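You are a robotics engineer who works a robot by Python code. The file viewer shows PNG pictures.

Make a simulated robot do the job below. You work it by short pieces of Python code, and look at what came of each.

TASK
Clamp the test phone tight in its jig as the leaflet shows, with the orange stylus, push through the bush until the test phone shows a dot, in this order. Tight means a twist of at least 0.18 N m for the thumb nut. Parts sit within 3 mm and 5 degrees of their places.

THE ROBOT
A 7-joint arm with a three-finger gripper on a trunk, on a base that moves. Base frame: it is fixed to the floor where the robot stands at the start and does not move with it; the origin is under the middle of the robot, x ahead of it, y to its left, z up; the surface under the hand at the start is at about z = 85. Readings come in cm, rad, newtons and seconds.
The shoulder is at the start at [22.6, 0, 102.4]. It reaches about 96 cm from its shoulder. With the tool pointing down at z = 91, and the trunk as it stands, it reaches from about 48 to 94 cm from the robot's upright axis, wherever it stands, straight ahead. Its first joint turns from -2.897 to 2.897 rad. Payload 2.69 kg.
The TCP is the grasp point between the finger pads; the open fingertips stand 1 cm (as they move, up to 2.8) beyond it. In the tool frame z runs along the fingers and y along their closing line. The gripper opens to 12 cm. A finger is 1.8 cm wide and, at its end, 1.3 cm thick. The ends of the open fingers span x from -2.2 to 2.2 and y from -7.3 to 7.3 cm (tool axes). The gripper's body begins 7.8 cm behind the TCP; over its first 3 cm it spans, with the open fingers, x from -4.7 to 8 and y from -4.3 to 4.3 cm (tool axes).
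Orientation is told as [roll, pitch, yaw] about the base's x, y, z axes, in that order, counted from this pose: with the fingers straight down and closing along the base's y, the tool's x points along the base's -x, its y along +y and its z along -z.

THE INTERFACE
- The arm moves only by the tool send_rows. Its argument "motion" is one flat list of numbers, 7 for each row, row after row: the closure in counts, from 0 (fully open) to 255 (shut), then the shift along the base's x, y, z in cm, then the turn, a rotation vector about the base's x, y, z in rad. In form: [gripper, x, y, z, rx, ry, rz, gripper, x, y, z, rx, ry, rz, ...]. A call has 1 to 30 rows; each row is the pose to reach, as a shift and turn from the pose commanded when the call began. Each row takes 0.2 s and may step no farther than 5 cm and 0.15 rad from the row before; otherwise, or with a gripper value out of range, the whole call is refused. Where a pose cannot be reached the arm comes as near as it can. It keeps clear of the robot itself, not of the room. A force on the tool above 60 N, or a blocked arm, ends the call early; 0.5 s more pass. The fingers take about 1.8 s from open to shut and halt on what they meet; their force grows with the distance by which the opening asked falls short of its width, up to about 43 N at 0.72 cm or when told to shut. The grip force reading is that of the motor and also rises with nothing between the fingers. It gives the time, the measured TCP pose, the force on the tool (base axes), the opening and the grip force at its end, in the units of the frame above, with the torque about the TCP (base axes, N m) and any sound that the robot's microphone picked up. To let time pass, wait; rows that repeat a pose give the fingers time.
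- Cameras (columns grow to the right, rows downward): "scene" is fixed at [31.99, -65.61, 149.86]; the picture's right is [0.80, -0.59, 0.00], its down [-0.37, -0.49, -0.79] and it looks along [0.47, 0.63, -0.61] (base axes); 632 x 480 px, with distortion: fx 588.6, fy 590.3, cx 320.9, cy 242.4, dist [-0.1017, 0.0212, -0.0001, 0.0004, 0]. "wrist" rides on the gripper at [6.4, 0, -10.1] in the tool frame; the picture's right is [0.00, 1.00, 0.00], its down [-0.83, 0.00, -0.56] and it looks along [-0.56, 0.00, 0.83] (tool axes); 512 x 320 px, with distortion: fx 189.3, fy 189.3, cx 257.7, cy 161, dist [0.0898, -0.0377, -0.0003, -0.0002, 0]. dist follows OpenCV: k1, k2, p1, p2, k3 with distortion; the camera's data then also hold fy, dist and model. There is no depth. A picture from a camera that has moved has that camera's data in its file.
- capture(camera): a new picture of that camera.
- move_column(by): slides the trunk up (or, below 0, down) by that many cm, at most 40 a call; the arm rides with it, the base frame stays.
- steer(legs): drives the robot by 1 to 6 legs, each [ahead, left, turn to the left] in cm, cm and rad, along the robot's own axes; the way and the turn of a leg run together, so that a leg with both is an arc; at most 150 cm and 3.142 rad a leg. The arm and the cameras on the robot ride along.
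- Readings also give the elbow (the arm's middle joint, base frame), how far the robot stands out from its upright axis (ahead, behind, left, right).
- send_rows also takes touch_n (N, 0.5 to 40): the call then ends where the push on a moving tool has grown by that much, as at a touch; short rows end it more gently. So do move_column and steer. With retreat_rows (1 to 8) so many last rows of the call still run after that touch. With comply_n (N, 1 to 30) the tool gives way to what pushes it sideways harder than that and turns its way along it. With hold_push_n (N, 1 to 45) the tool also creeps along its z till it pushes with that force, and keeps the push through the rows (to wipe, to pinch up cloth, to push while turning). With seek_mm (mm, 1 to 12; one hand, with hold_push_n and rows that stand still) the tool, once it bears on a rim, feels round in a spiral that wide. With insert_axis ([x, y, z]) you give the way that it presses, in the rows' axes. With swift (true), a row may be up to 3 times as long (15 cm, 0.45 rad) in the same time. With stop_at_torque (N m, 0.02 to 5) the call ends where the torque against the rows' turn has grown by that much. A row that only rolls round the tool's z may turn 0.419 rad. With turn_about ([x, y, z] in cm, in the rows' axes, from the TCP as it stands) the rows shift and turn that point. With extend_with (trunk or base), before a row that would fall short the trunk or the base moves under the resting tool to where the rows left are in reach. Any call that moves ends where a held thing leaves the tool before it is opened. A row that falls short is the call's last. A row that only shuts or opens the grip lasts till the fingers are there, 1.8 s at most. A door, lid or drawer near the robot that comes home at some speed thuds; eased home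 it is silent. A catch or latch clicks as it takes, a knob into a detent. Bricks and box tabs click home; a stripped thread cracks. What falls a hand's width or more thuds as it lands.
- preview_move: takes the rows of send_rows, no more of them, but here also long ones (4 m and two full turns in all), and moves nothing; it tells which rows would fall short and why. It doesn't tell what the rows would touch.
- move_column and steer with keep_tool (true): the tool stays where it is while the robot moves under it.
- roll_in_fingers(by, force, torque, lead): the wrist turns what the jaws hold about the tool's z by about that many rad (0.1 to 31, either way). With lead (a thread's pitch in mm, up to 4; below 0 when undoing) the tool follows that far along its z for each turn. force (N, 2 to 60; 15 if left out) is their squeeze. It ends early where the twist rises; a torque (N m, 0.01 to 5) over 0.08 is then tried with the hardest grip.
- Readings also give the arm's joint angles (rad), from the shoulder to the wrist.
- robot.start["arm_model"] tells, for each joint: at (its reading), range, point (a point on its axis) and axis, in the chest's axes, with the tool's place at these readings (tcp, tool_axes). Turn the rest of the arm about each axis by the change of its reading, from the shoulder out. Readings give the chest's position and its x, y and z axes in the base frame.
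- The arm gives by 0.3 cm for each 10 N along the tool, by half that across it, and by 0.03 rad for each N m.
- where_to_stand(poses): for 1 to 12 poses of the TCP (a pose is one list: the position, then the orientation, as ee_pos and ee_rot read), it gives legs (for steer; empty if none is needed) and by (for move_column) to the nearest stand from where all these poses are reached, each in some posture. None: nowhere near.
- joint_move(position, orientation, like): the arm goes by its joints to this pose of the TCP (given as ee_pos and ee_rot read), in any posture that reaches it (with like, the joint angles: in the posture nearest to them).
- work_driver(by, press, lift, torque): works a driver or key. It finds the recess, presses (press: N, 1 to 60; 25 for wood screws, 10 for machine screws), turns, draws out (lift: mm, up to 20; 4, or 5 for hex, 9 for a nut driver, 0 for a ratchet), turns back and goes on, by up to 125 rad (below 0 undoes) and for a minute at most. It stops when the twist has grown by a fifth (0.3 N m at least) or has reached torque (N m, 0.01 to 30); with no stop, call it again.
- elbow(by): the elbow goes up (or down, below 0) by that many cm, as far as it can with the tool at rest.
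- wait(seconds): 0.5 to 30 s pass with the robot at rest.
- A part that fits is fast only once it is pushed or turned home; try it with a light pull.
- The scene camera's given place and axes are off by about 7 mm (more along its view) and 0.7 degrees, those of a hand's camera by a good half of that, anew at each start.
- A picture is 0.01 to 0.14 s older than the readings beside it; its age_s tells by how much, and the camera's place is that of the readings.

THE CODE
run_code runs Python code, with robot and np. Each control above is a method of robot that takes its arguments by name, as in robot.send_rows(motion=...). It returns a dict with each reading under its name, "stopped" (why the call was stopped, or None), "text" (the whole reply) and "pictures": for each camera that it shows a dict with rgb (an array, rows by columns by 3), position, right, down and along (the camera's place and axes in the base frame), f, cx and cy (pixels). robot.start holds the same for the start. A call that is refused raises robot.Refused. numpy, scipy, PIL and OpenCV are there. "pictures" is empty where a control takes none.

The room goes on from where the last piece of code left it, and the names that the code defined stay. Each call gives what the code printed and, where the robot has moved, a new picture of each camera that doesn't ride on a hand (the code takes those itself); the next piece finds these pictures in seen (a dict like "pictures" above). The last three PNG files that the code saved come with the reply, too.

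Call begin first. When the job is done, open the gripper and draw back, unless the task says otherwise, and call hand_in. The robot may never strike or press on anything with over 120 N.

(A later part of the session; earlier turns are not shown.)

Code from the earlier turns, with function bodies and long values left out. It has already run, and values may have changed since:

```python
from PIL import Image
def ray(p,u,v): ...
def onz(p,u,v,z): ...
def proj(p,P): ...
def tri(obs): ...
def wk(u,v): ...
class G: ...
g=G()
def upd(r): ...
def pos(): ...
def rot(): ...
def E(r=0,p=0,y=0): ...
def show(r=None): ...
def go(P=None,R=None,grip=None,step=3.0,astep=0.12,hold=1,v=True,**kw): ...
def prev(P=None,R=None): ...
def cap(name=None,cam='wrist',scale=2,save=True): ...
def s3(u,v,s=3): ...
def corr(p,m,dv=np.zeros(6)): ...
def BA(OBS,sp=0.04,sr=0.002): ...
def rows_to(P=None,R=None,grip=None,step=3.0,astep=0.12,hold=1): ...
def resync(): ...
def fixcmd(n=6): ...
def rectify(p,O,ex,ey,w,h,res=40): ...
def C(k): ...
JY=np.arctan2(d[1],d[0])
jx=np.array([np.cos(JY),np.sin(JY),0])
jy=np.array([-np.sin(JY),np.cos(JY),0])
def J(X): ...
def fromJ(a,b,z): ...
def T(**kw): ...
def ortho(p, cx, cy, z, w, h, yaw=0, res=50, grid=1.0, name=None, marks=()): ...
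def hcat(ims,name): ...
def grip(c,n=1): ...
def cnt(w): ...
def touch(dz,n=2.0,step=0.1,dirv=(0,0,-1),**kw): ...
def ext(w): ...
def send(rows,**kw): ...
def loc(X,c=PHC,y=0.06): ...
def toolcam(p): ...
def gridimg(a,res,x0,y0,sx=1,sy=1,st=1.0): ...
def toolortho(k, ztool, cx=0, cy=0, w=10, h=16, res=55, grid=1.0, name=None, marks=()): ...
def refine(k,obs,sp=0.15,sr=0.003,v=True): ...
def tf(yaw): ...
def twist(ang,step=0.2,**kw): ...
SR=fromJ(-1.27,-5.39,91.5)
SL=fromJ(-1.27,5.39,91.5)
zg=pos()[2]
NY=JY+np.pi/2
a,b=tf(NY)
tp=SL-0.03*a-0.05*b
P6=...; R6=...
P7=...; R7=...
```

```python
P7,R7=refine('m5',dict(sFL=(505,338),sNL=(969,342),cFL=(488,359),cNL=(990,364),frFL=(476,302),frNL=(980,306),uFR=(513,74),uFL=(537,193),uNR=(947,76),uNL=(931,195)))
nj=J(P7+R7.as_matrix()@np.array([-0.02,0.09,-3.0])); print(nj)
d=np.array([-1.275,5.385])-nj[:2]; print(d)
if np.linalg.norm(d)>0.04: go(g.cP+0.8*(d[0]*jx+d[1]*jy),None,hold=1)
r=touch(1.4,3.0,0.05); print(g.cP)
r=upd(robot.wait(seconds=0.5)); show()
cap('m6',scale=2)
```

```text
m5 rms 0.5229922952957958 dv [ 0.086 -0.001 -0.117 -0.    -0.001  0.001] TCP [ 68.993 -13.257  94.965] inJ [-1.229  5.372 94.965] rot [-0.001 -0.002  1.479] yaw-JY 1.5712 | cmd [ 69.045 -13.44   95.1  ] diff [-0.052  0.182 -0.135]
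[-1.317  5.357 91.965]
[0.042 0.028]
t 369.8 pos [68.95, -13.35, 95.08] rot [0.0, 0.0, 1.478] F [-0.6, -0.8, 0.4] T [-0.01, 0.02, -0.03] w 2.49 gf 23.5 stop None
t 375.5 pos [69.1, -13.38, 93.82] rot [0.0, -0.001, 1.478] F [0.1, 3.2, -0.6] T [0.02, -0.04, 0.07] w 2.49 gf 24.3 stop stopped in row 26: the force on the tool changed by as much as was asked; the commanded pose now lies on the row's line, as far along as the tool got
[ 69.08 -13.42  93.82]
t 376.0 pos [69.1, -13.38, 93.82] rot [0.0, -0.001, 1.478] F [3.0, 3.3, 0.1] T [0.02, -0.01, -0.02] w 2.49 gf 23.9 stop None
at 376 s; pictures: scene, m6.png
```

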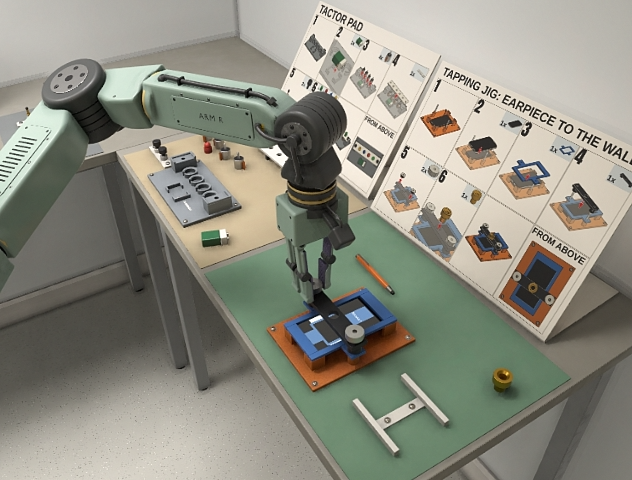

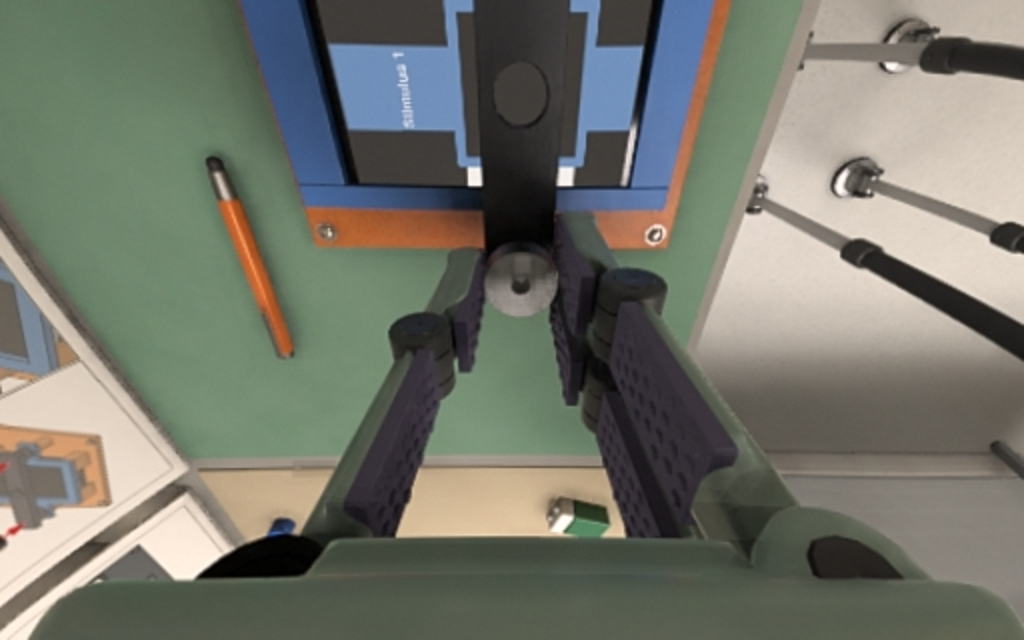

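```python
go(g.cP+[0.0,0.04,0],None,hold=3); print(g.last.get('mean force'))
r=twist(2.3,hold_push_n=4,stop_at_torque=0.12)
if not r['stopped']: r=twist(2.3,hold_push_n=4,stop_at_torque=0.12)
cap('m7',scale=2)
grip(cnt(3.6),2)
r=twist(-2.3,0.3); r=twist(-1.5,0.3)
cap('m8',save=False)
toolortho('m8',pos()[2]-92.1,w=5,h=5,res=100,grid=0.5,name='o1.png')
```

```text
t 376.9 pos [69.1, -13.38, 93.82] rot [0.0, -0.001, 1.478] F [2.6, 2.7, 0.2] T [0.04, -0.04, 0.01] w 2.49 gf 23.5 stop None
[1.73, 2.71, 0.08]
t 379.9 pos [68.9, -13.22, 93.8] rot [-0.001, 0.0, -0.824] F [-3.2, 1.6, 2.3] T [0.03, 0.02, 0.03] w 2.49 gf 23.8 stop None
   mean [-2.0, 1.96, 3.72] -0.393 ["joints allow a turn about the tool's z of: [3.316, -2.793]"]
t 382.9 pos [68.94, -13.18, 93.76] rot [-0.001, 0.005, -3.122] F [-0.4, 4.3, 5.0] T [-0.02, 0.02, 0.0] w 2.49 gf 23.6 stop None
   mean [-0.9, 4.45, 4.06] 1.89 ["joints allow a turn about the tool's z of: [1.047, -4.887]"]
t 386.3 pos [68.77, -13.2, 93.53] rot [0.0, 0.002, -0.82] F [0.5, 0.2, -1.0] T [0.01, 0.0, 0.01] w 3.62 gf 0.0 stop None
   mean [0.11, -0.11, -0.21] -0.339 ["joints allow a turn about the tool's z of: [3.316, -2.793]"]
t 387.8 pos [68.8, -13.22, 93.54] rot [0.002, 0.004, 0.681] F [0.6, 0.3, -0.4] T [0.0, 0.0, 0.02] w 3.62 gf 0.0 stop None
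   mean [-0.36, 0.29, -0.01] -1.833 ["joints allow a turn about the tool's z of: [4.887, -1.222]"]
at 388 s; pictures: scene, m7.png, o1.png
```

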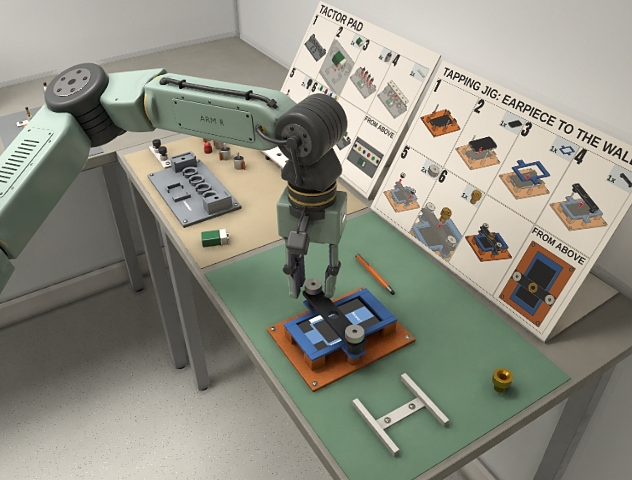

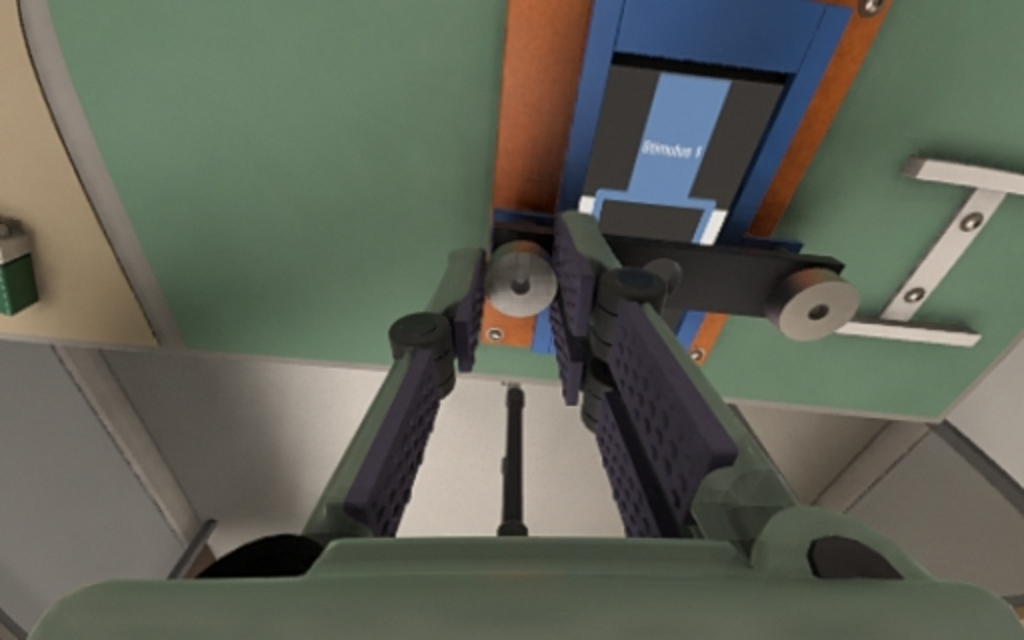

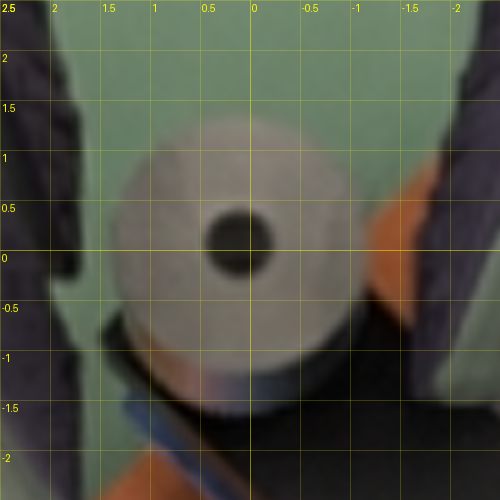

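```python
a,b=tf(0.68)
go(g.cP+0.04*a+0.05*b+[0,0,0.2],None,hold=2)
r=upd(robot.roll_in_fingers(by=25,force=15,lead=1.0)); resync(); g.err=[]
print(r['text'])
cap('m9',scale=2)
```

```text
t 388.5 pos [68.9, -13.28, 93.87] rot [0.001, 0.003, 0.677] F [0.2, 0.3, 0.5] T [-0.01, -0.02, -0.03] w 3.62 gf 0.1 stop None
t: 447.4
ee_pos: [69.01, -13.25, 93.51]
ee_rot: [-0.014, -0.005, 2.426]
contact_force: [-0.4, 0.2, 0.4]
mean force: [-0.1, -0.13, -0.07]
torque: [0.03, 0.04, 0.02]
width: 3.75
grip_force: 0.1
joint angles: [-0.553, 1.531, 1.14, 1.792, -1.614, -2.011, 2.621]
elbow: [54.89, 16.07, 101.82]
trunk travel left (down, up): [-59.6, 1.7]
robot x, y, heading: [0.19, 0.02, 0.005]
stands out: [76.3, 30.6, 30.6, 30.6]
chest position: [12.61, -0.03, 101.82]
chest axes: [[1.0, 0.0, 0.0], [0.0, 1.0, 0.0], [0.0, 0.0, 1.0]]
fingers rolled: 20.246
strokes: 7
at 447 s; pictures: scene, m9.png
```

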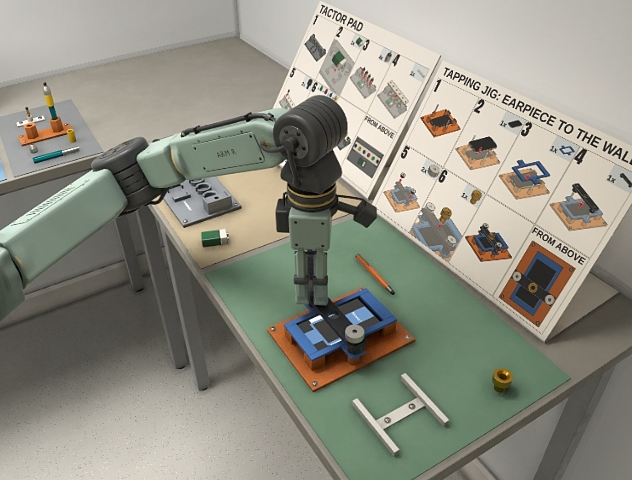

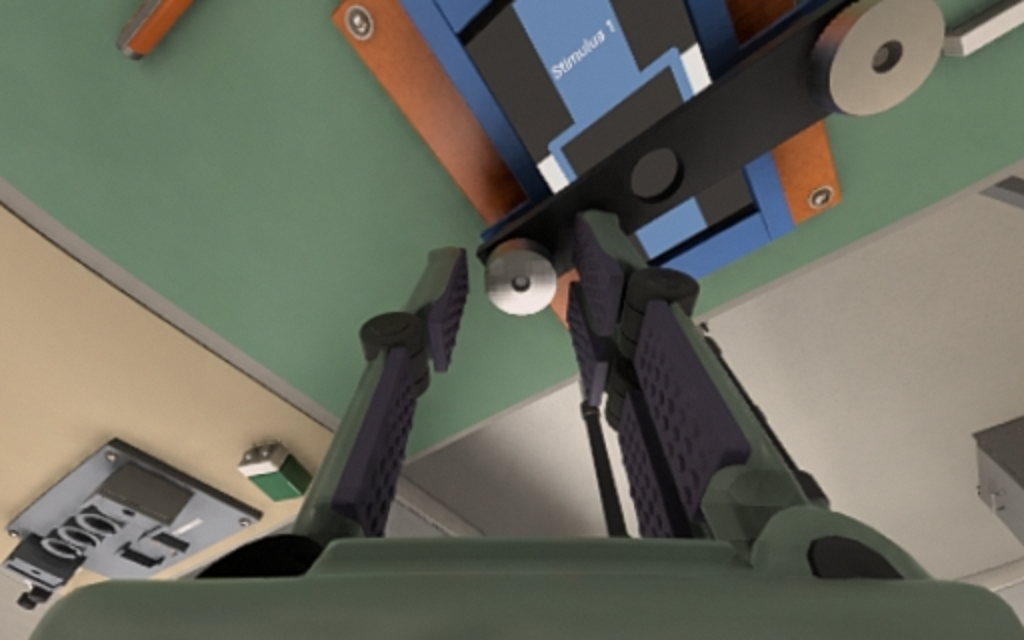

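```python
g.grip=cnt(3.75)
r=upd(robot.roll_in_fingers(by=12,force=15,lead=1.0)); resync(); g.err=[]
print(r['text'])
cap('m10',scale=2)
```

```text
t: 486.9
ee_pos: [68.99, -13.31, 93.26]
ee_rot: [-0.002, 0.013, -1.678]
contact_force: [0.5, 0.2, 0.3]
mean force: [0.14, 0.14, -0.05]
torque: [-0.05, -0.01, -0.03]
width: 3.73
grip_force: 0.0
joint angles: [-0.545, 1.508, 1.126, 1.789, -1.602, -2.03, 0.443]
elbow: [54.83, 16.02, 101.06]
trunk travel left (down, up): [-59.6, 1.7]
robot x, y, heading: [0.19, 0.02, 0.005]
stands out: [73.6, 30.6, 30.6, 30.6]
chest position: [12.61, -0.03, 101.82]
chest axes: [[1.0, 0.0, 0.0], [0.0, 1.0, 0.0], [0.0, 0.0, 1.0]]
fingers rolled: 4.119
strokes: 5
stopped: it turns too hard, or the strokes slip, at about 0.46 N m
at 487 s; pictures: scene, m10.png
```

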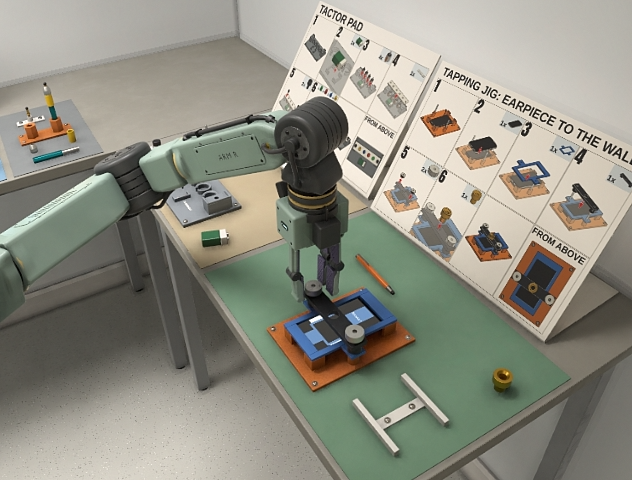

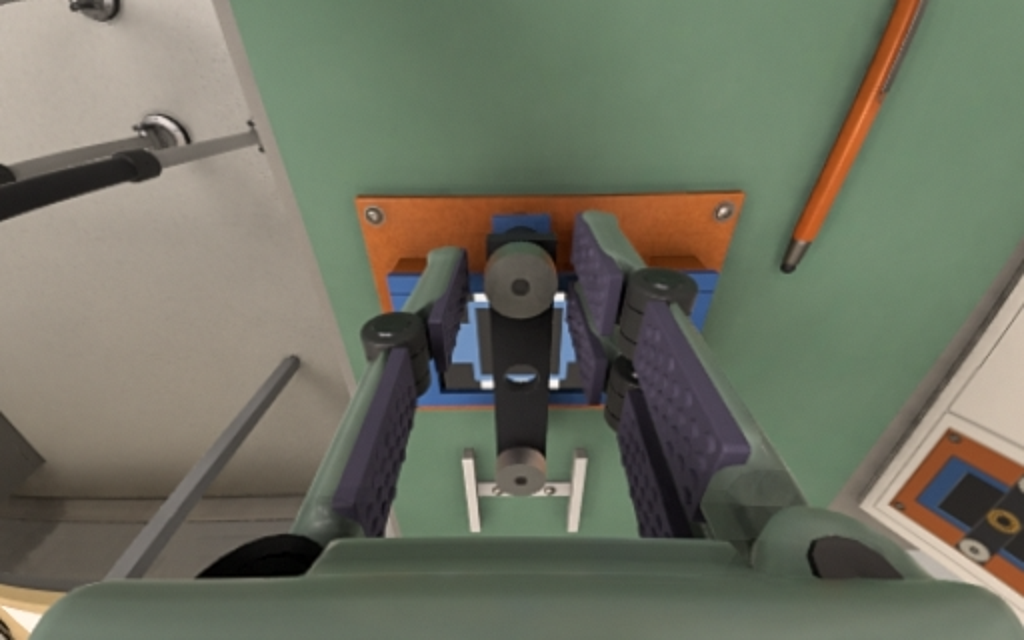

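```python
g.grip=cnt(3.73)
go([g.cP[0],g.cP[1],93.6],E(y=-0.6),hold=3,step=0.1,astep=0.15) if False else None
go(g.cP+[0,0,0.35],None,hold=1)
go(None,E(y=-0.6),hold=2)
cap('m11',save=False)
toolortho('m11',pos()[2]-91.85,w=5,h=5,res=100,grid=0.5,name='o1.png')
grip(cnt(3.0),2)
r=grip(cnt(1.7),4); show(r); print(r.get('mean force'))
```

```text
t 487.7 pos [69.03, -13.22, 93.53] rot [-0.002, 0.013, -1.678] F [-0.1, -1.1, -0.2] T [0.01, 0.0, -0.02] w 3.73 gf 0.0 stop None
t 489.9 pos [68.98, -13.16, 93.82] rot [-0.003, -0.005, -0.602] F [0.1, -0.6, 0.3] T [-0.02, -0.01, 0.0] w 3.73 gf 0.0 stop None
t 492.3 pos [68.96, -13.21, 93.83] rot [-0.003, -0.006, -0.606] F [-0.5, -0.7, -0.1] T [0.1, -0.08, -0.04] w 2.47 gf 41.0 stop None
[-0.27, -0.46, 0.06]
at 492 s; pictures: scene, o1.png
```

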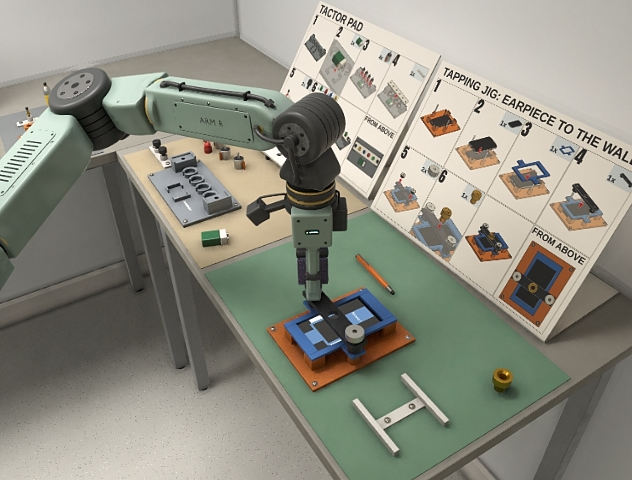

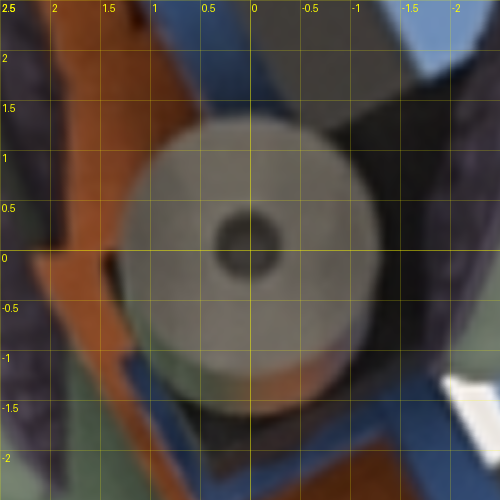

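```python
def probe(maxT=0.28,step=0.012,n=25):
    y0=g.last['ee_rot'][2]
    for i in range(n):
        r=send([[g.grip,0,0,0,0,0,-step]]*3)
        Tz=np.mean([r['torque'][2]]+[upd(robot.wait(seconds=0.5))['torque'][2] for _ in range(2)])
        print(round(-(i+1)*step,3),round(g.last['ee_rot'][2]-y0,3),'Tz',round(Tz,3),g.last['contact_force'],[l for l in r['text'].split('\n') if 'sound' in l or 'hear' in l],r['stopped'])
        if Tz>maxT or r['stopped']: return Tz
probe()
```

```text
-0.012 -0.004 Tz 0.113 [2.7, -2.2, 0.4] [] None
-0.024 -0.017 Tz 0.13 [0.8, -0.6, 3.0] [] None
-0.036 -0.028 Tz 0.173 [1.6, 0.7, 2.8] [] None
-0.048 -0.041 Tz 0.207 [-0.1, -0.7, 2.8] [] None
-0.06 -0.05 Tz 0.267 [0.0, -0.3, -0.5] [] None
-0.072 -0.06 Tz 0.273 [1.8, -2.1, 2.1] [] None
-0.084 -0.07 Tz 0.313 [0.4, -0.6, 0.2] [] None
at 504 s; pictures: scene
```

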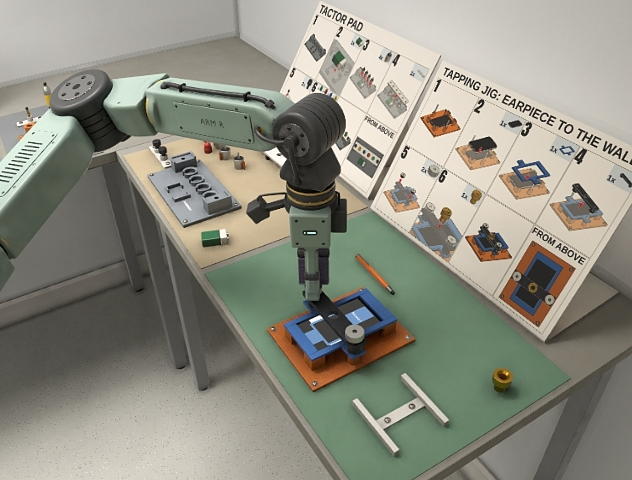

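```python
send([[g.grip,0,0,0,0,0,0.06]]*2); show()
grip(cnt(3.7),2)
go(g.cP+[0,0,3],None,step=1,hold=1)
print(np.array(g.err)[:,:3].mean(0)); fixcmd(14)
go([SR[0],SR[1],96.8],E(y=0.9),hold=1,step=1.5)
r=go([SR[0],SR[1],93.75],E(y=0.9),hold=2,step=0.4,touch_n=3.5)
cap('m12',save=False)
toolortho('m12',pos()[2]-91.9,w=5,h=5,res=100,grid=0.5,name='o1.png')
```

```text
t 504.7 pos [68.99, -13.27, 93.62] rot [0.004, -0.003, -0.643] F [0.3, 0.7, -0.8] T [0.03, -0.02, -0.28] w 2.47 gf 41.2 stop None
t 506.7 pos [68.9, -13.36, 96.52] rot [0.005, -0.003, -0.629] F [0.3, -0.2, -0.7] T [-0.01, 0.03, 0.0] w 3.68 gf 0.1 stop None
[-0.006  0.063  0.056]
cmd shifted [-0.006  0.063  0.056 -0.001 -0.003 -0.001]
t 509.8 pos [68.05, -23.87, 96.89] rot [0.0, -0.003, 0.9] F [0.0, -1.0, 0.4] T [0.01, 0.01, 0.01] w 3.68 gf 0.0 stop None
t 512.0 pos [68.0, -23.9, 93.48] rot [0.001, 0.001, 0.898] F [-1.1, -0.8, -0.1] T [0.03, 0.01, 0.03] w 3.68 gf 0.0 stop None
at 512 s; pictures: scene, o1.png
```

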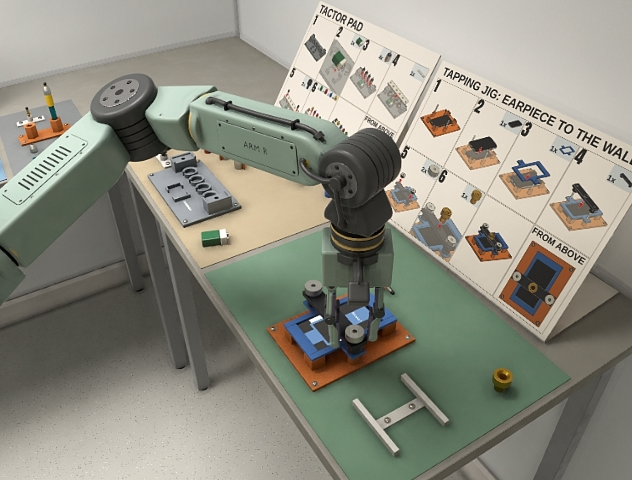

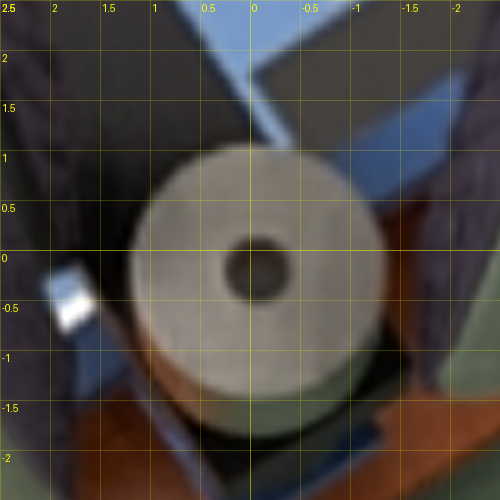

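```python
a,b=tf(0.9)
go(g.cP-0.17*a-0.12*b+[0,0,0.1],None,hold=2)
grip(cnt(3.0),2)
r=grip(cnt(1.7),4); show(r); print(r.get('mean force'))
def twist2(ang,step,T,pitch=0.1):
    n=min(30,int(np.ceil(abs(ang)/step)))
    rows=[[g.grip,0,0,-pitch*ang*(i+1)/n/2/np.pi,0,0,-ang*(i+1)/n] for i in range(n)]
    r=send(rows,stop_at_torque=T); show(r); print('   j7',r['joint angles'][-1],[l for l in r['text'].split('\n') if 'sound' in l or 'hear' in l]); return r
for i in range(3):
    r=twist2(1.3,0.06,0.15)
    if r['stopped']: break
```

```text
t 512.7 pos [68.0, -24.06, 93.78] rot [0.001, 0.001, 0.898] F [-0.5, 1.2, -0.4] T [-0.03, 0.02, 0.0] w 3.68 gf 0.0 stop None
t 515.1 pos [67.95, -24.03, 93.77] rot [0.0, 0.0, 0.9] F [-1.1, 0.8, 0.9] T [-0.06, -0.05, 0.01] w 2.5 gf 41.3 stop None
[-0.94, 0.2, 0.13]
t 520.7 pos [67.97, -24.01, 93.68] rot [0.003, 0.006, -0.395] F [-1.9, 5.2, -0.1] T [0.04, 0.1, 0.14] w 2.5 gf 41.0 stop None
   j7 -0.944 []
t 526.7 pos [67.98, -24.0, 93.79] rot [-0.002, 0.003, -1.696] F [-1.7, 3.9, -0.5] T [0.14, 0.04, 0.19] w 2.48 gf 40.4 stop None
   j7 0.351 []
t 533.4 pos [68.0, -23.97, 93.79] rot [-0.008, 0.007, -2.646] F [0.6, 2.0, 0.0] T [-0.04, -0.05, -0.06] w 2.48 gf 40.5 stop stopped in row 17: the torque grew by the amount asked; the commanded pose is now the measured one
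   j7 1.297 []
at 533 s; pictures: scene
```

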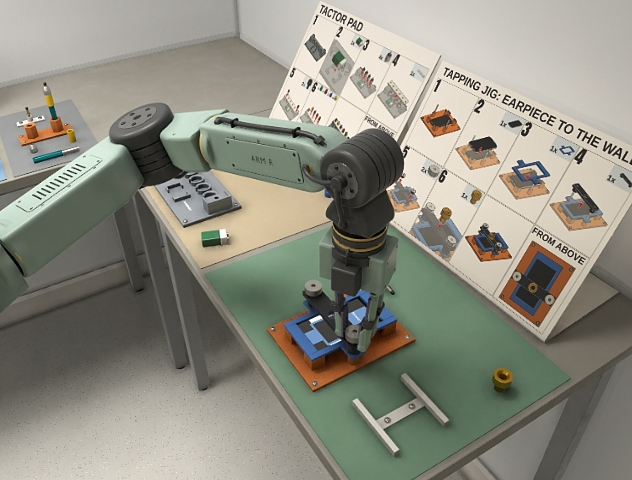

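```python
probe(maxT=0.30,step=0.012,n=14)
cap('m13',scale=3)
```

```text
-0.012 -0.005 Tz 0.127 [-0.7, -0.9, -0.1] [] None
-0.024 -0.014 Tz 0.15 [-0.4, 0.0, -0.1] [] None
-0.036 -0.028 Tz 0.15 [0.1, -0.7, 2.1] [] None
-0.048 -0.034 Tz 0.11 [1.1, 3.0, 0.2] [] None
-0.06 -0.052 Tz 0.127 [-0.6, 4.4, 1.0] [] None
-0.072 -0.068 Tz 0.14 [0.2, 0.9, 0.8] [] None
-0.084 -0.072 Tz 0.117 [0.4, 0.5, 0.2] [] None
-0.096 -0.088 Tz 0.127 [-0.1, 0.0, 0.1] [] None
-0.108 -0.098 Tz 0.127 [-3.0, 2.5, -0.2] [] None
-0.12 -0.111 Tz 0.103 [0.0, 0.4, 2.4] [] None
-0.132 -0.128 Tz 0.15 [0.3, 0.0, 2.4] [] None
-0.144 -0.133 Tz 0.137 [-0.3, 1.4, -0.2] [] None
-0.156 -0.149 Tz 0.147 [-0.2, -0.7, 0.3] [] None
-0.168 -0.159 Tz 0.133 [-2.8, 2.3, 1.0] [] None
at 557 s; pictures: scene, m13.png
```

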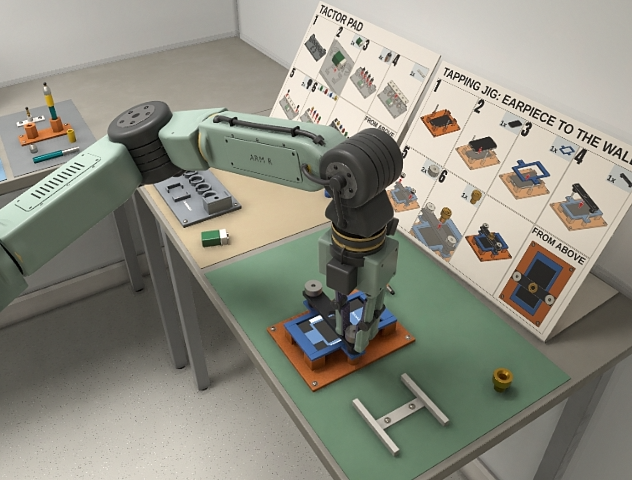

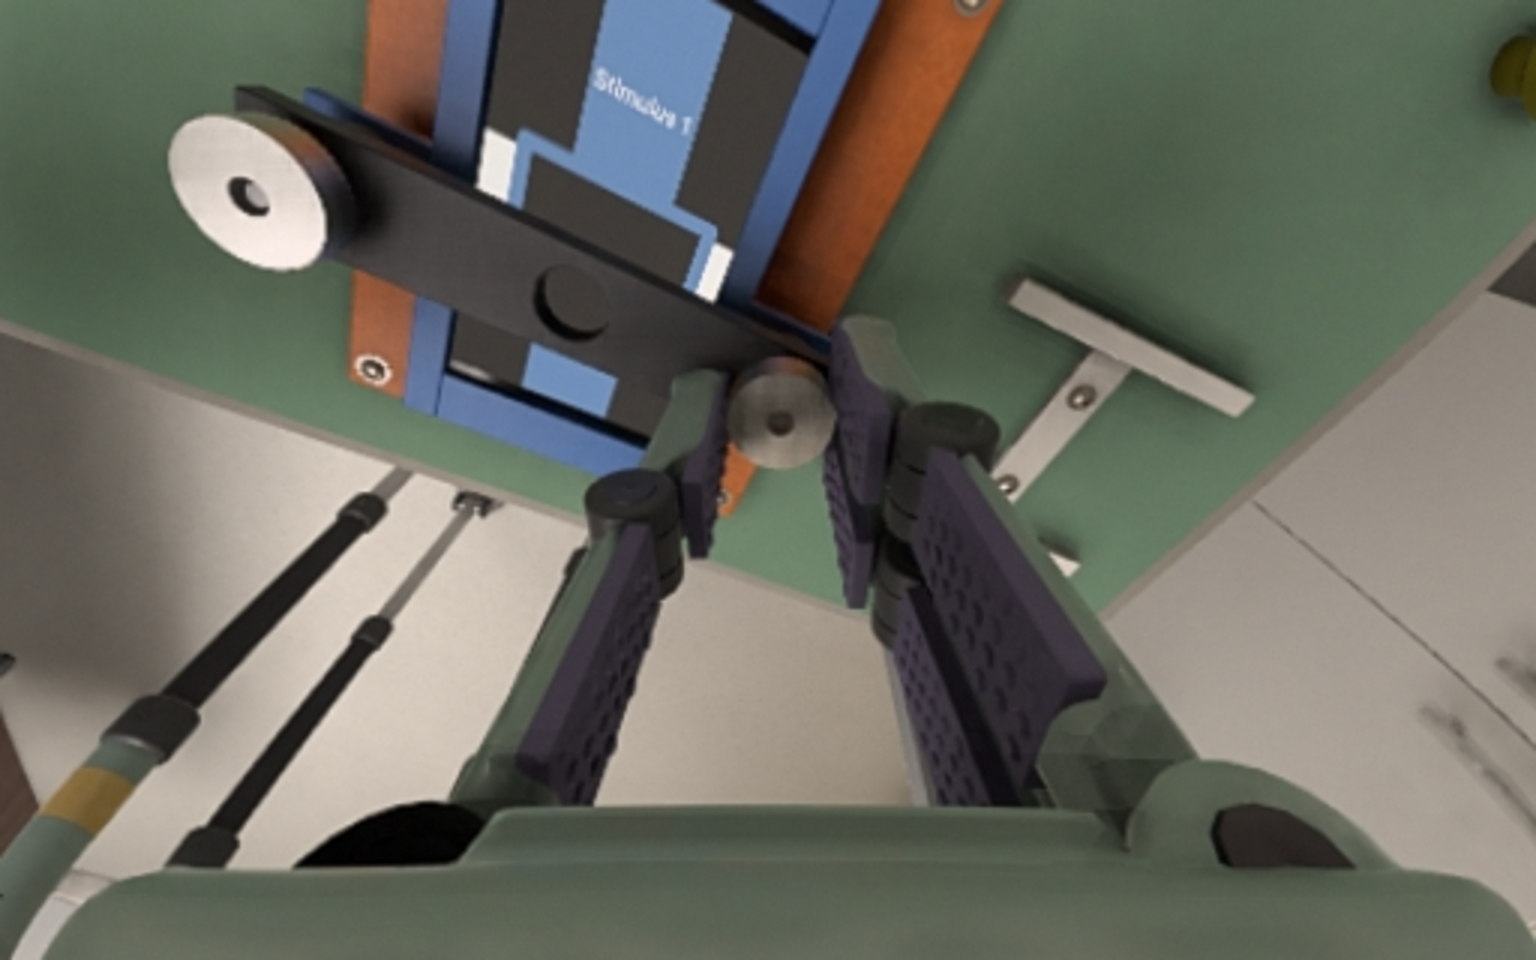

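```python
def probe2(maxT=0.30,step=0.04,n=25):
    y0=rot()
    for i in range(n):
        r=send([[g.grip,0,0,0,0,0,-step/2],[g.grip,0,0,0,0,0,-step],[g.grip,0,0,0,0,0,-step]])
        T0=r['torque'][2]
        Tz=np.mean([upd(robot.wait(seconds=0.5))['torque'][2] for _ in range(2)])
        print(round(-(i+1)*step,3),round((rot()*y0.inv()).as_rotvec()[2],3),'Tz',T0,round(Tz,3),g.last['contact_force'],g.last['ee_pos'][2],[l for l in r['text'].split('\n') if 'sound' in l or 'hear' in l],r['stopped'])
        if Tz>maxT or r['stopped']: return Tz
probe2(0.27,0.04,22)
```

```text
-0.04 -0.042 Tz 0.34 0.1 [-0.1, 0.1, -0.1] 93.79 [] None
-0.08 -0.079 Tz 0.32 0.15 [-0.3, -0.2, -0.1] 93.79 [] None
-0.12 -0.119 Tz 0.3 0.13 [0.9, 0.0, 3.5] 93.79 [] None
-0.16 -0.161 Tz 0.29 0.14 [0.4, 0.0, -0.4] 93.79 [] None
-0.2 -0.2 Tz 0.27 0.115 [-0.5, -0.1, -0.7] 93.79 [] None
-0.24 -0.226 Tz 0.46 0.445 [3.8, -0.4, 2.2] 93.79 [] None
at 568 s; pictures: scene
```

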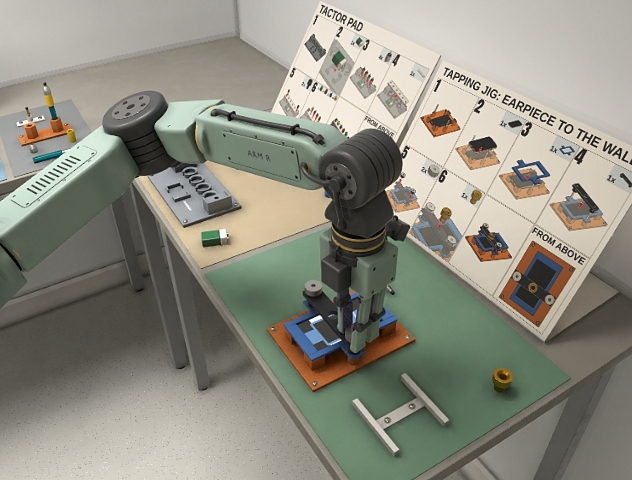

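```python
for i in range(3):
    r=upd(robot.wait(seconds=1.0)); print(r['torque'],r['ee_rot'])
grip(cnt(3.7),2); show()
go(g.cP+[0,0,3.5],None,step=1,hold=0)
twist(-1.6,0.3); twist(-1.4,0.3)
grip(0,1)
go([66,-18.4,99],E(y=JY),hold=0)
prev([68,-18.5,95.5],E(p=-0.85,y=JY))
```

```text
[0.02, -0.11, 0.35] [-0.008, 0.012, -3.033]
[0.16, -0.12, 0.35] [-0.008, 0.012, -3.033]
[0.0, -0.04, 0.33] [-0.008, 0.012, -3.035]
t 572.0 pos [68.03, -23.96, 93.79] rot [-0.008, 0.012, -3.035] F [0.3, -0.4, 0.1] T [-0.02, -0.01, 0.01] w 3.69 gf 0.0 stop None
t 573.2 pos [68.15, -23.99, 97.19] rot [-0.006, 0.013, -3.046] F [0.4, 0.0, -0.7] T [0.03, -0.01, -0.04] w 3.69 gf 0.1 stop None
t 574.9 pos [68.01, -23.92, 97.36] rot [-0.004, 0.009, -1.449] F [0.1, -0.2, 1.0] T [0.0, 0.02, -0.02] w 3.69 gf 0.1 stop None
   mean [0.01, 0.54, -0.22] 0.164 ["joints allow a turn about the tool's z of: [2.793, -3.142]"]
t 576.4 pos [68.0, -23.95, 97.24] rot [-0.008, 0.006, -0.046] F [-0.3, -0.6, -0.2] T [0.02, 0.0, 0.01] w 3.69 gf 0.1 stop None
   mean [0.02, 0.43, 0.38] -1.237 ["joints allow a turn about the tool's z of: [4.189, -1.745]"]
t 578.9 pos [65.95, -18.42, 98.88] rot [-0.002, -0.004, -0.081] F [0.1, -0.1, 0.2] T [0.01, 0.0, -0.02] w 12.03 gf 0.0 stop None
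every row is in reach
at 579 s; pictures: scene
```

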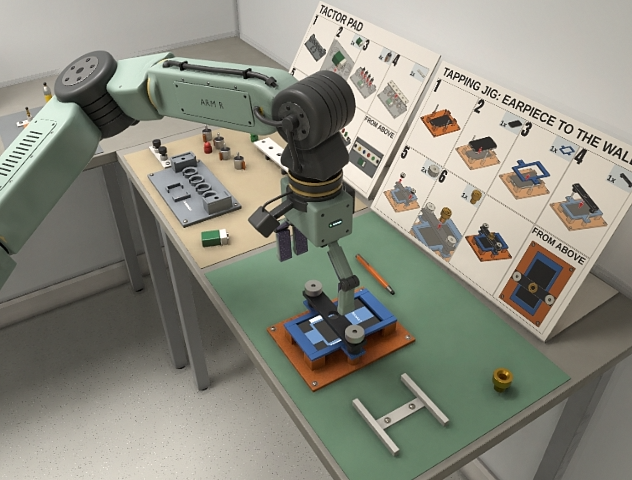

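```python
print(np.array(g.err)[-4:]); fixcmd(4)
prev([64,-18.2,95.5],E(p=-0.95,y=JY))
go([64,-18.2,99],E(p=-0.95,y=JY),hold=0); print(g.last['joint angles'],g.last['elbow'])
go([64,-18.2,94.0],E(p=-0.95,y=JY),hold=2,step=1); print(g.last['joint angles'],g.last['elbow'])
p=cap('s1',save=False)
Image.fromarray(p['rgb']).crop((150,70,370,190)).rotate(180).resize((1540,840),Image.BICUBIC).save('s1.png')
```

```text
[[ 0.01   0.05   0.07   0.002 -0.004  0.005]
 [ 0.     0.02  -0.05  -0.    -0.001  0.008]
 [ 0.01   0.03  -0.06  -0.    -0.001  0.008]
 [-0.05  -0.02  -0.12  -0.002 -0.004  0.012]]
cmd shifted [-0.007  0.02  -0.04   0.    -0.002  0.008]
every row is in reach
t 580.8 pos [64.03, -18.18, 98.9] rot [0.002, -0.947, -0.097] F [-0.1, 0.2, -0.5] T [-0.01, -0.02, -0.01] w 12.03 gf 0.0 stop None
[-0.705, 1.901, 1.309, 2.499, -1.042, -1.621, -1.747] [50.3, 19.3, 115.19]
t 582.4 pos [63.87, -18.07, 93.93] rot [0.004, -0.944, -0.1] F [0.6, -1.0, 1.0] T [-0.01, -0.01, 0.0] w 12.03 gf 0.0 stop None
[-0.672, 1.855, 1.475, 2.538, -0.892, -1.618, -1.827] [52.0, 18.66, 113.57]
at 582 s; pictures: scene, s1.png
```

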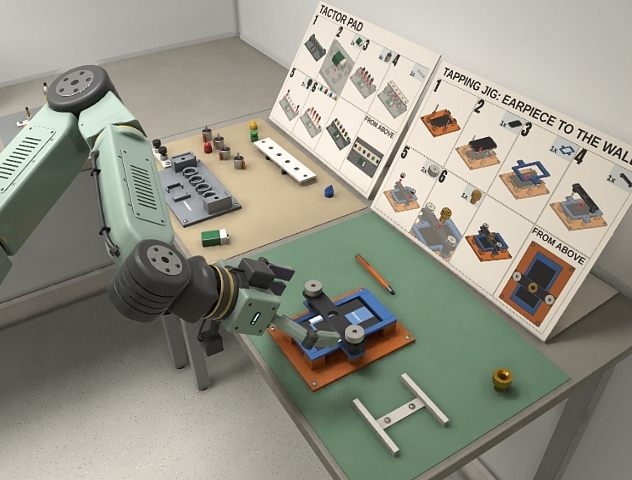

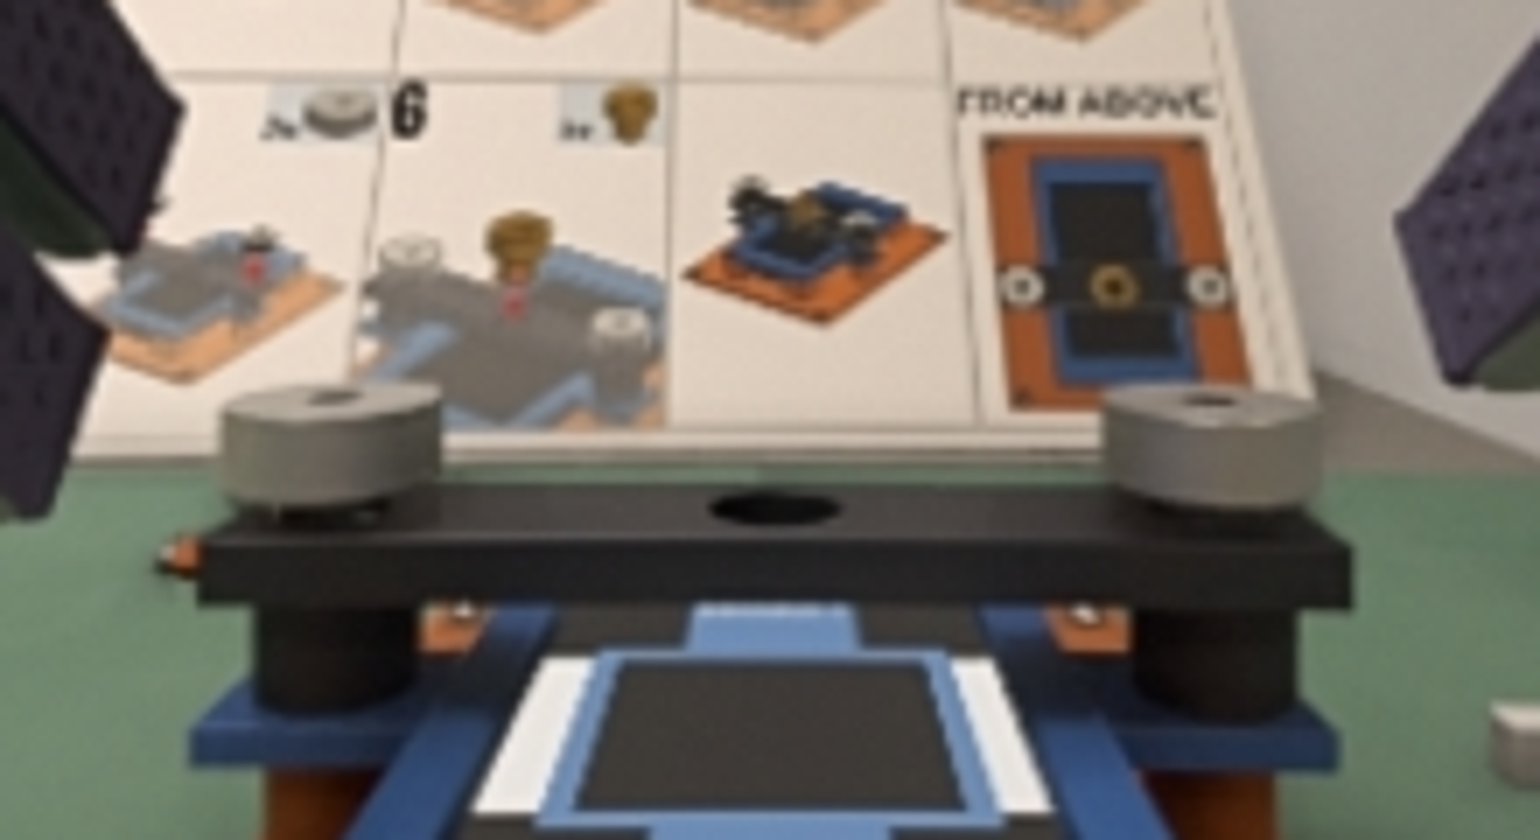

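```python
go([64,-18.2,99],None,hold=0,step=1.5,v=False)
go([67,-15,99],E(y=0.3),hold=0,v=False)
grip(cnt(3.8),1)
go([SL[0],SL[1],96.5],E(y=0.3),hold=1,step=1.5)
r=go([SL[0],SL[1],93.7],E(y=0.3),hold=2,step=0.4,touch_n=3.5)
cap('m14',save=False)
toolortho('m14',pos()[2]-91.87,w=5,h=5,res=100,grid=0.5,name='o1.png')
```

```text
t 588.3 pos [68.98, -13.5, 96.66] rot [0.001, 0.004, 0.297] F [-0.5, 0.2, 1.0] T [0.01, -0.01, 0.03] w 3.74 gf 0.0 stop None
t 590.3 pos [68.88, -13.33, 93.72] rot [0.001, 0.004, 0.297] F [-0.1, -0.1, -0.1] T [0.06, 0.01, 0.02] w 3.74 gf 0.1 stop None
at 590 s; pictures: scene, o1.png
```

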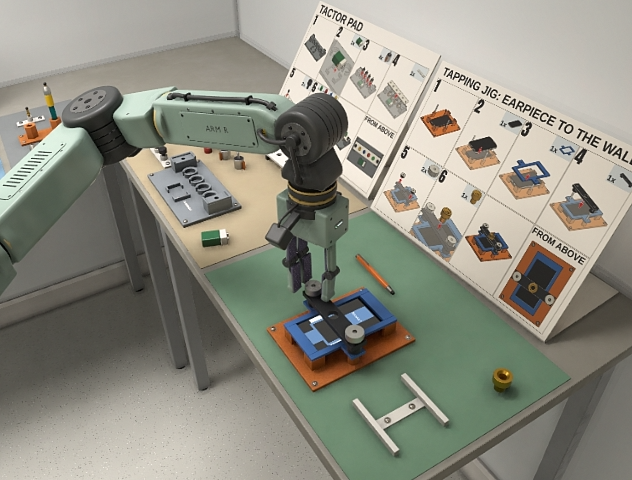

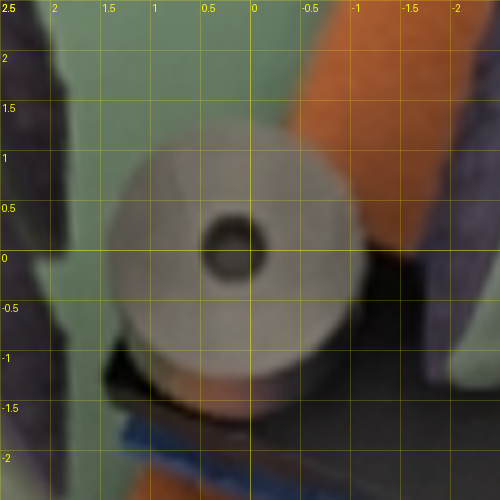

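```python
a,b=tf(0.3)
go(g.cP+0.11*b-0.01*a,None,hold=2)
grip(cnt(3.0),2)
r=grip(cnt(1.7),4); show(r); print(r.get('mean force'))
probe2(0.31,0.02,25)
for i in range(3):
    r=upd(robot.wait(seconds=1.0)); print(r['torque'],r['ee_rot'])
```

```text
t 591.0 pos [68.9, -13.29, 93.63] rot [0.001, 0.004, 0.297] F [-0.7, -0.5, 0.0] T [-0.02, -0.03, 0.01] w 3.74 gf 0.0 stop None
t 593.4 pos [68.9, -13.29, 93.62] rot [0.002, 0.007, 0.301] F [-0.1, 0.6, -0.8] T [-0.09, 0.0, 0.06] w 2.52 gf 41.2 stop None
[-0.19, -0.11, 0.03]
-0.02 -0.019 Tz 0.13 0.12 [1.1, -3.9, -0.5] 93.62 [] None
-0.04 -0.039 Tz 0.28 0.16 [2.8, -1.6, 1.5] 93.62 [] None
-0.06 -0.058 Tz 0.4 0.32 [-0.2, -0.7, 0.6] 93.62 [] None
[-0.01, 0.04, 0.29] [-0.004, 0.002, 0.243]
[-0.02, 0.09, 0.28] [-0.004, 0.002, 0.241]
[0.08, 0.0, 0.22] [-0.002, 0.004, 0.241]
at 602 s; pictures: scene
```

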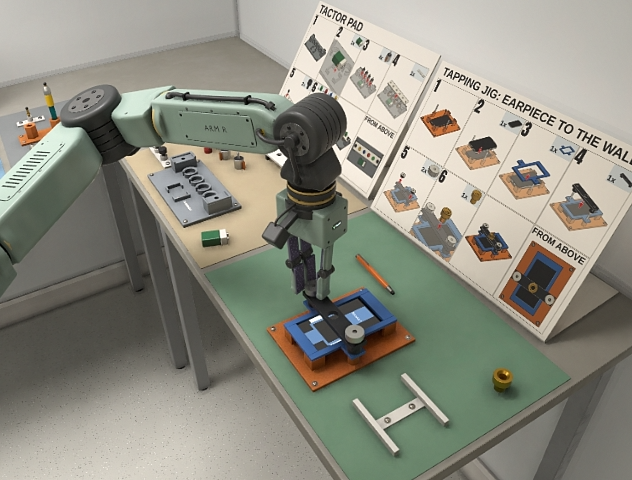

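```python
probe2(0.33,0.015,3)
for i in range(2):
    r=upd(robot.wait(seconds=1.0)); print(r['torque'],r['ee_rot'])
grip(cnt(3.8),2); show()
go(g.cP+[0,0,3.5],None,step=1,hold=0)
go([80,-38,97.5],E(y=0),hold=2)
cap('u1',scale=3)
for n,o in dict(bush=dict(u1=(0,0))).items(): pass
X,e=T(n1=(468,294),a4=(224,321),a7=(923,732),n5=(350,436),f5=(273,603),n2=(353,402)); print(X,e)
```

```text
-0.015 -0.015 Tz 0.15 0.105 [1.6, -3.4, 2.3] 93.61 [] None
-0.03 -0.026 Tz 0.23 0.18 [3.2, -1.6, 0.3] 93.61 [] None
-0.045 -0.041 Tz 0.2 0.205 [-0.4, -0.7, 0.6] 93.78 [] None
[-0.1, -0.02, 0.16] [-0.003, 0.005, 0.199]
[-0.15, -0.04, 0.08] [-0.003, 0.005, 0.199]
t 609.4 pos [68.9, -13.3, 93.79] rot [0.003, -0.002, 0.197] F [0.5, -0.3, -0.5] T [0.01, -0.03, 0.01] w 3.79 gf 0.2 stop None
t 610.7 pos [68.92, -13.17, 96.96] rot [0.002, 0.0, 0.196] F [-0.2, 0.1, 0.1] T [0.01, 0.0, 0.01] w 3.79 gf 0.2 stop None
t 613.2 pos [80.21, -38.11, 97.66] rot [0.003, 0.0, -0.006] F [0.4, 0.6, -1.2] T [-0.01, -0.02, 0.0] w 3.79 gf 0.1 stop None
[ 80.871 -39.454  88.075] [0.068, 0.185, 0.114, 0.046, 0.06, 0.042]
at 613 s; pictures: scene, u1.png
```

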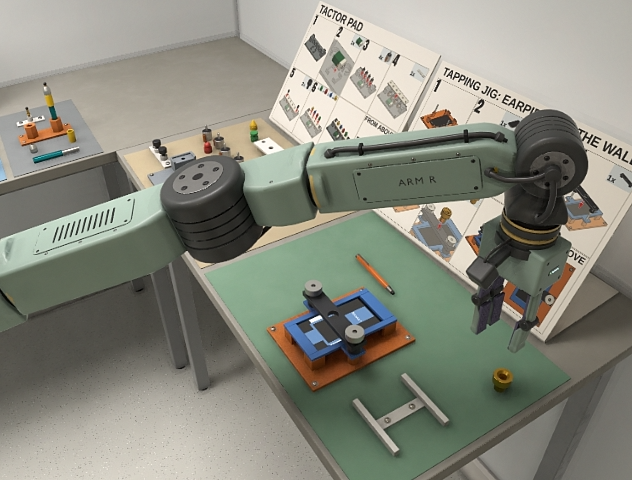

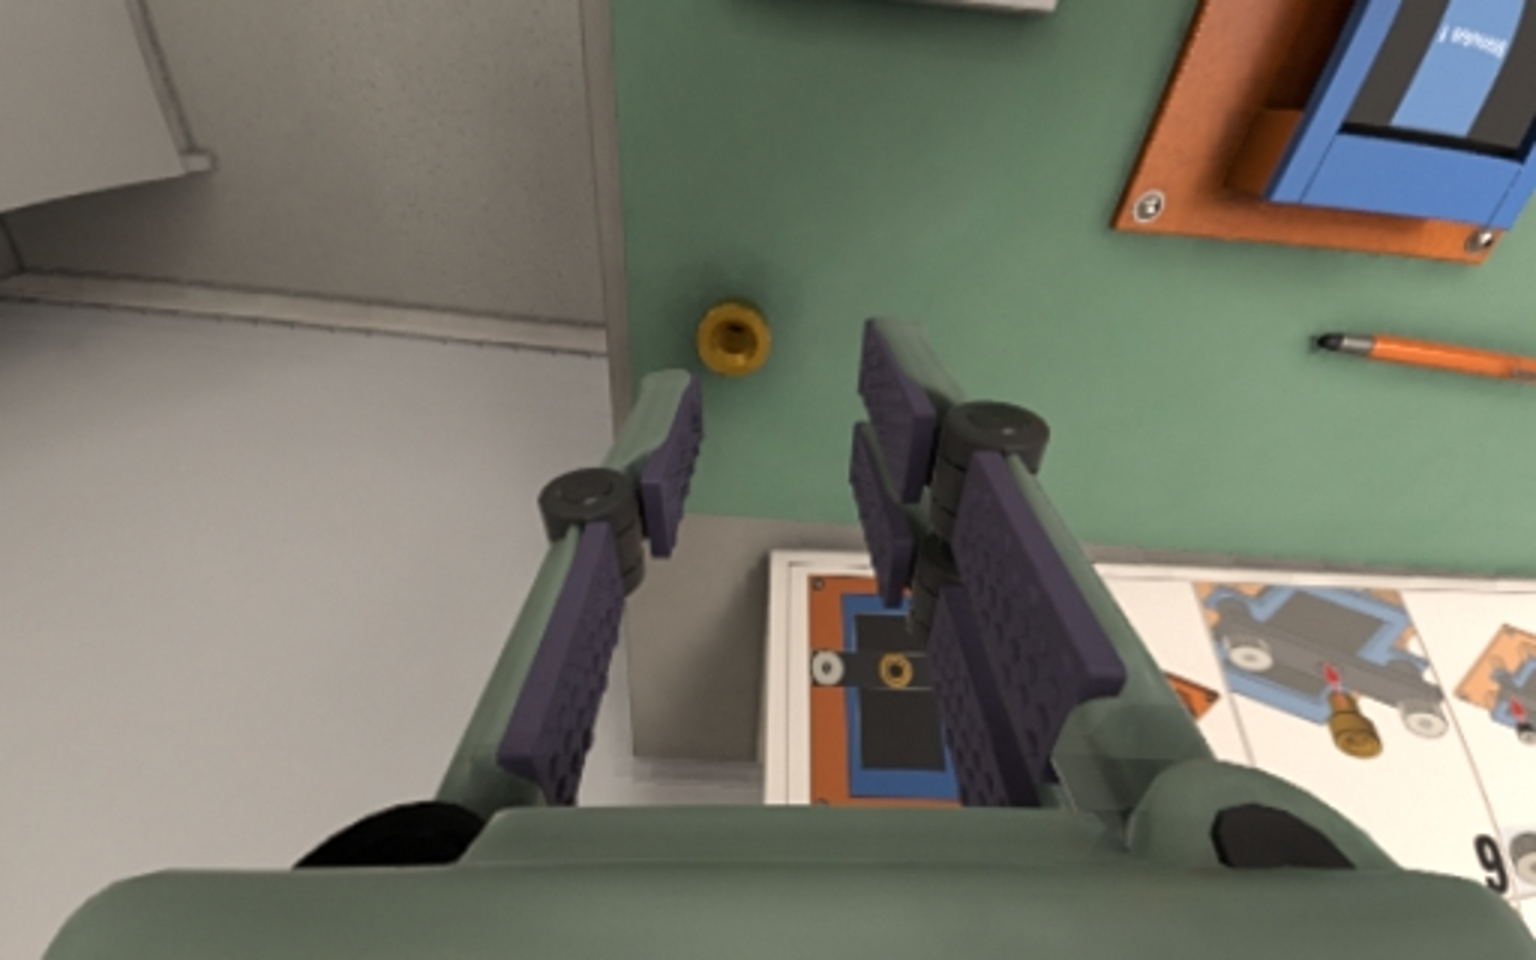

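```python
go([SR[0],SR[1],97],E(y=0.3),hold=1,step=2)
r=go([SR[0],SR[1],93.7],E(y=0.3),hold=2,step=0.4,touch_n=3.5)
def nutoff(k):
    p=cap(k,save=False); im=toolortho(k,pos()[2]-91.87,w=5,h=5,res=100,grid=0.5,name=k+'.png')
nutoff('m15')
```

```text
t 615.8 pos [68.2, -23.99, 97.18] rot [0.003, 0.006, 0.298] F [0.2, -0.4, -0.3] T [0.01, 0.0, -0.01] w 3.79 gf 0.0 stop None
t 618.1 pos [67.99, -23.97, 93.73] rot [0.003, 0.006, 0.298] F [0.4, 0.1, 0.5] T [0.03, 0.0, 0.03] w 3.79 gf 0.0 stop None
at 618 s; pictures: scene, m15.png
```

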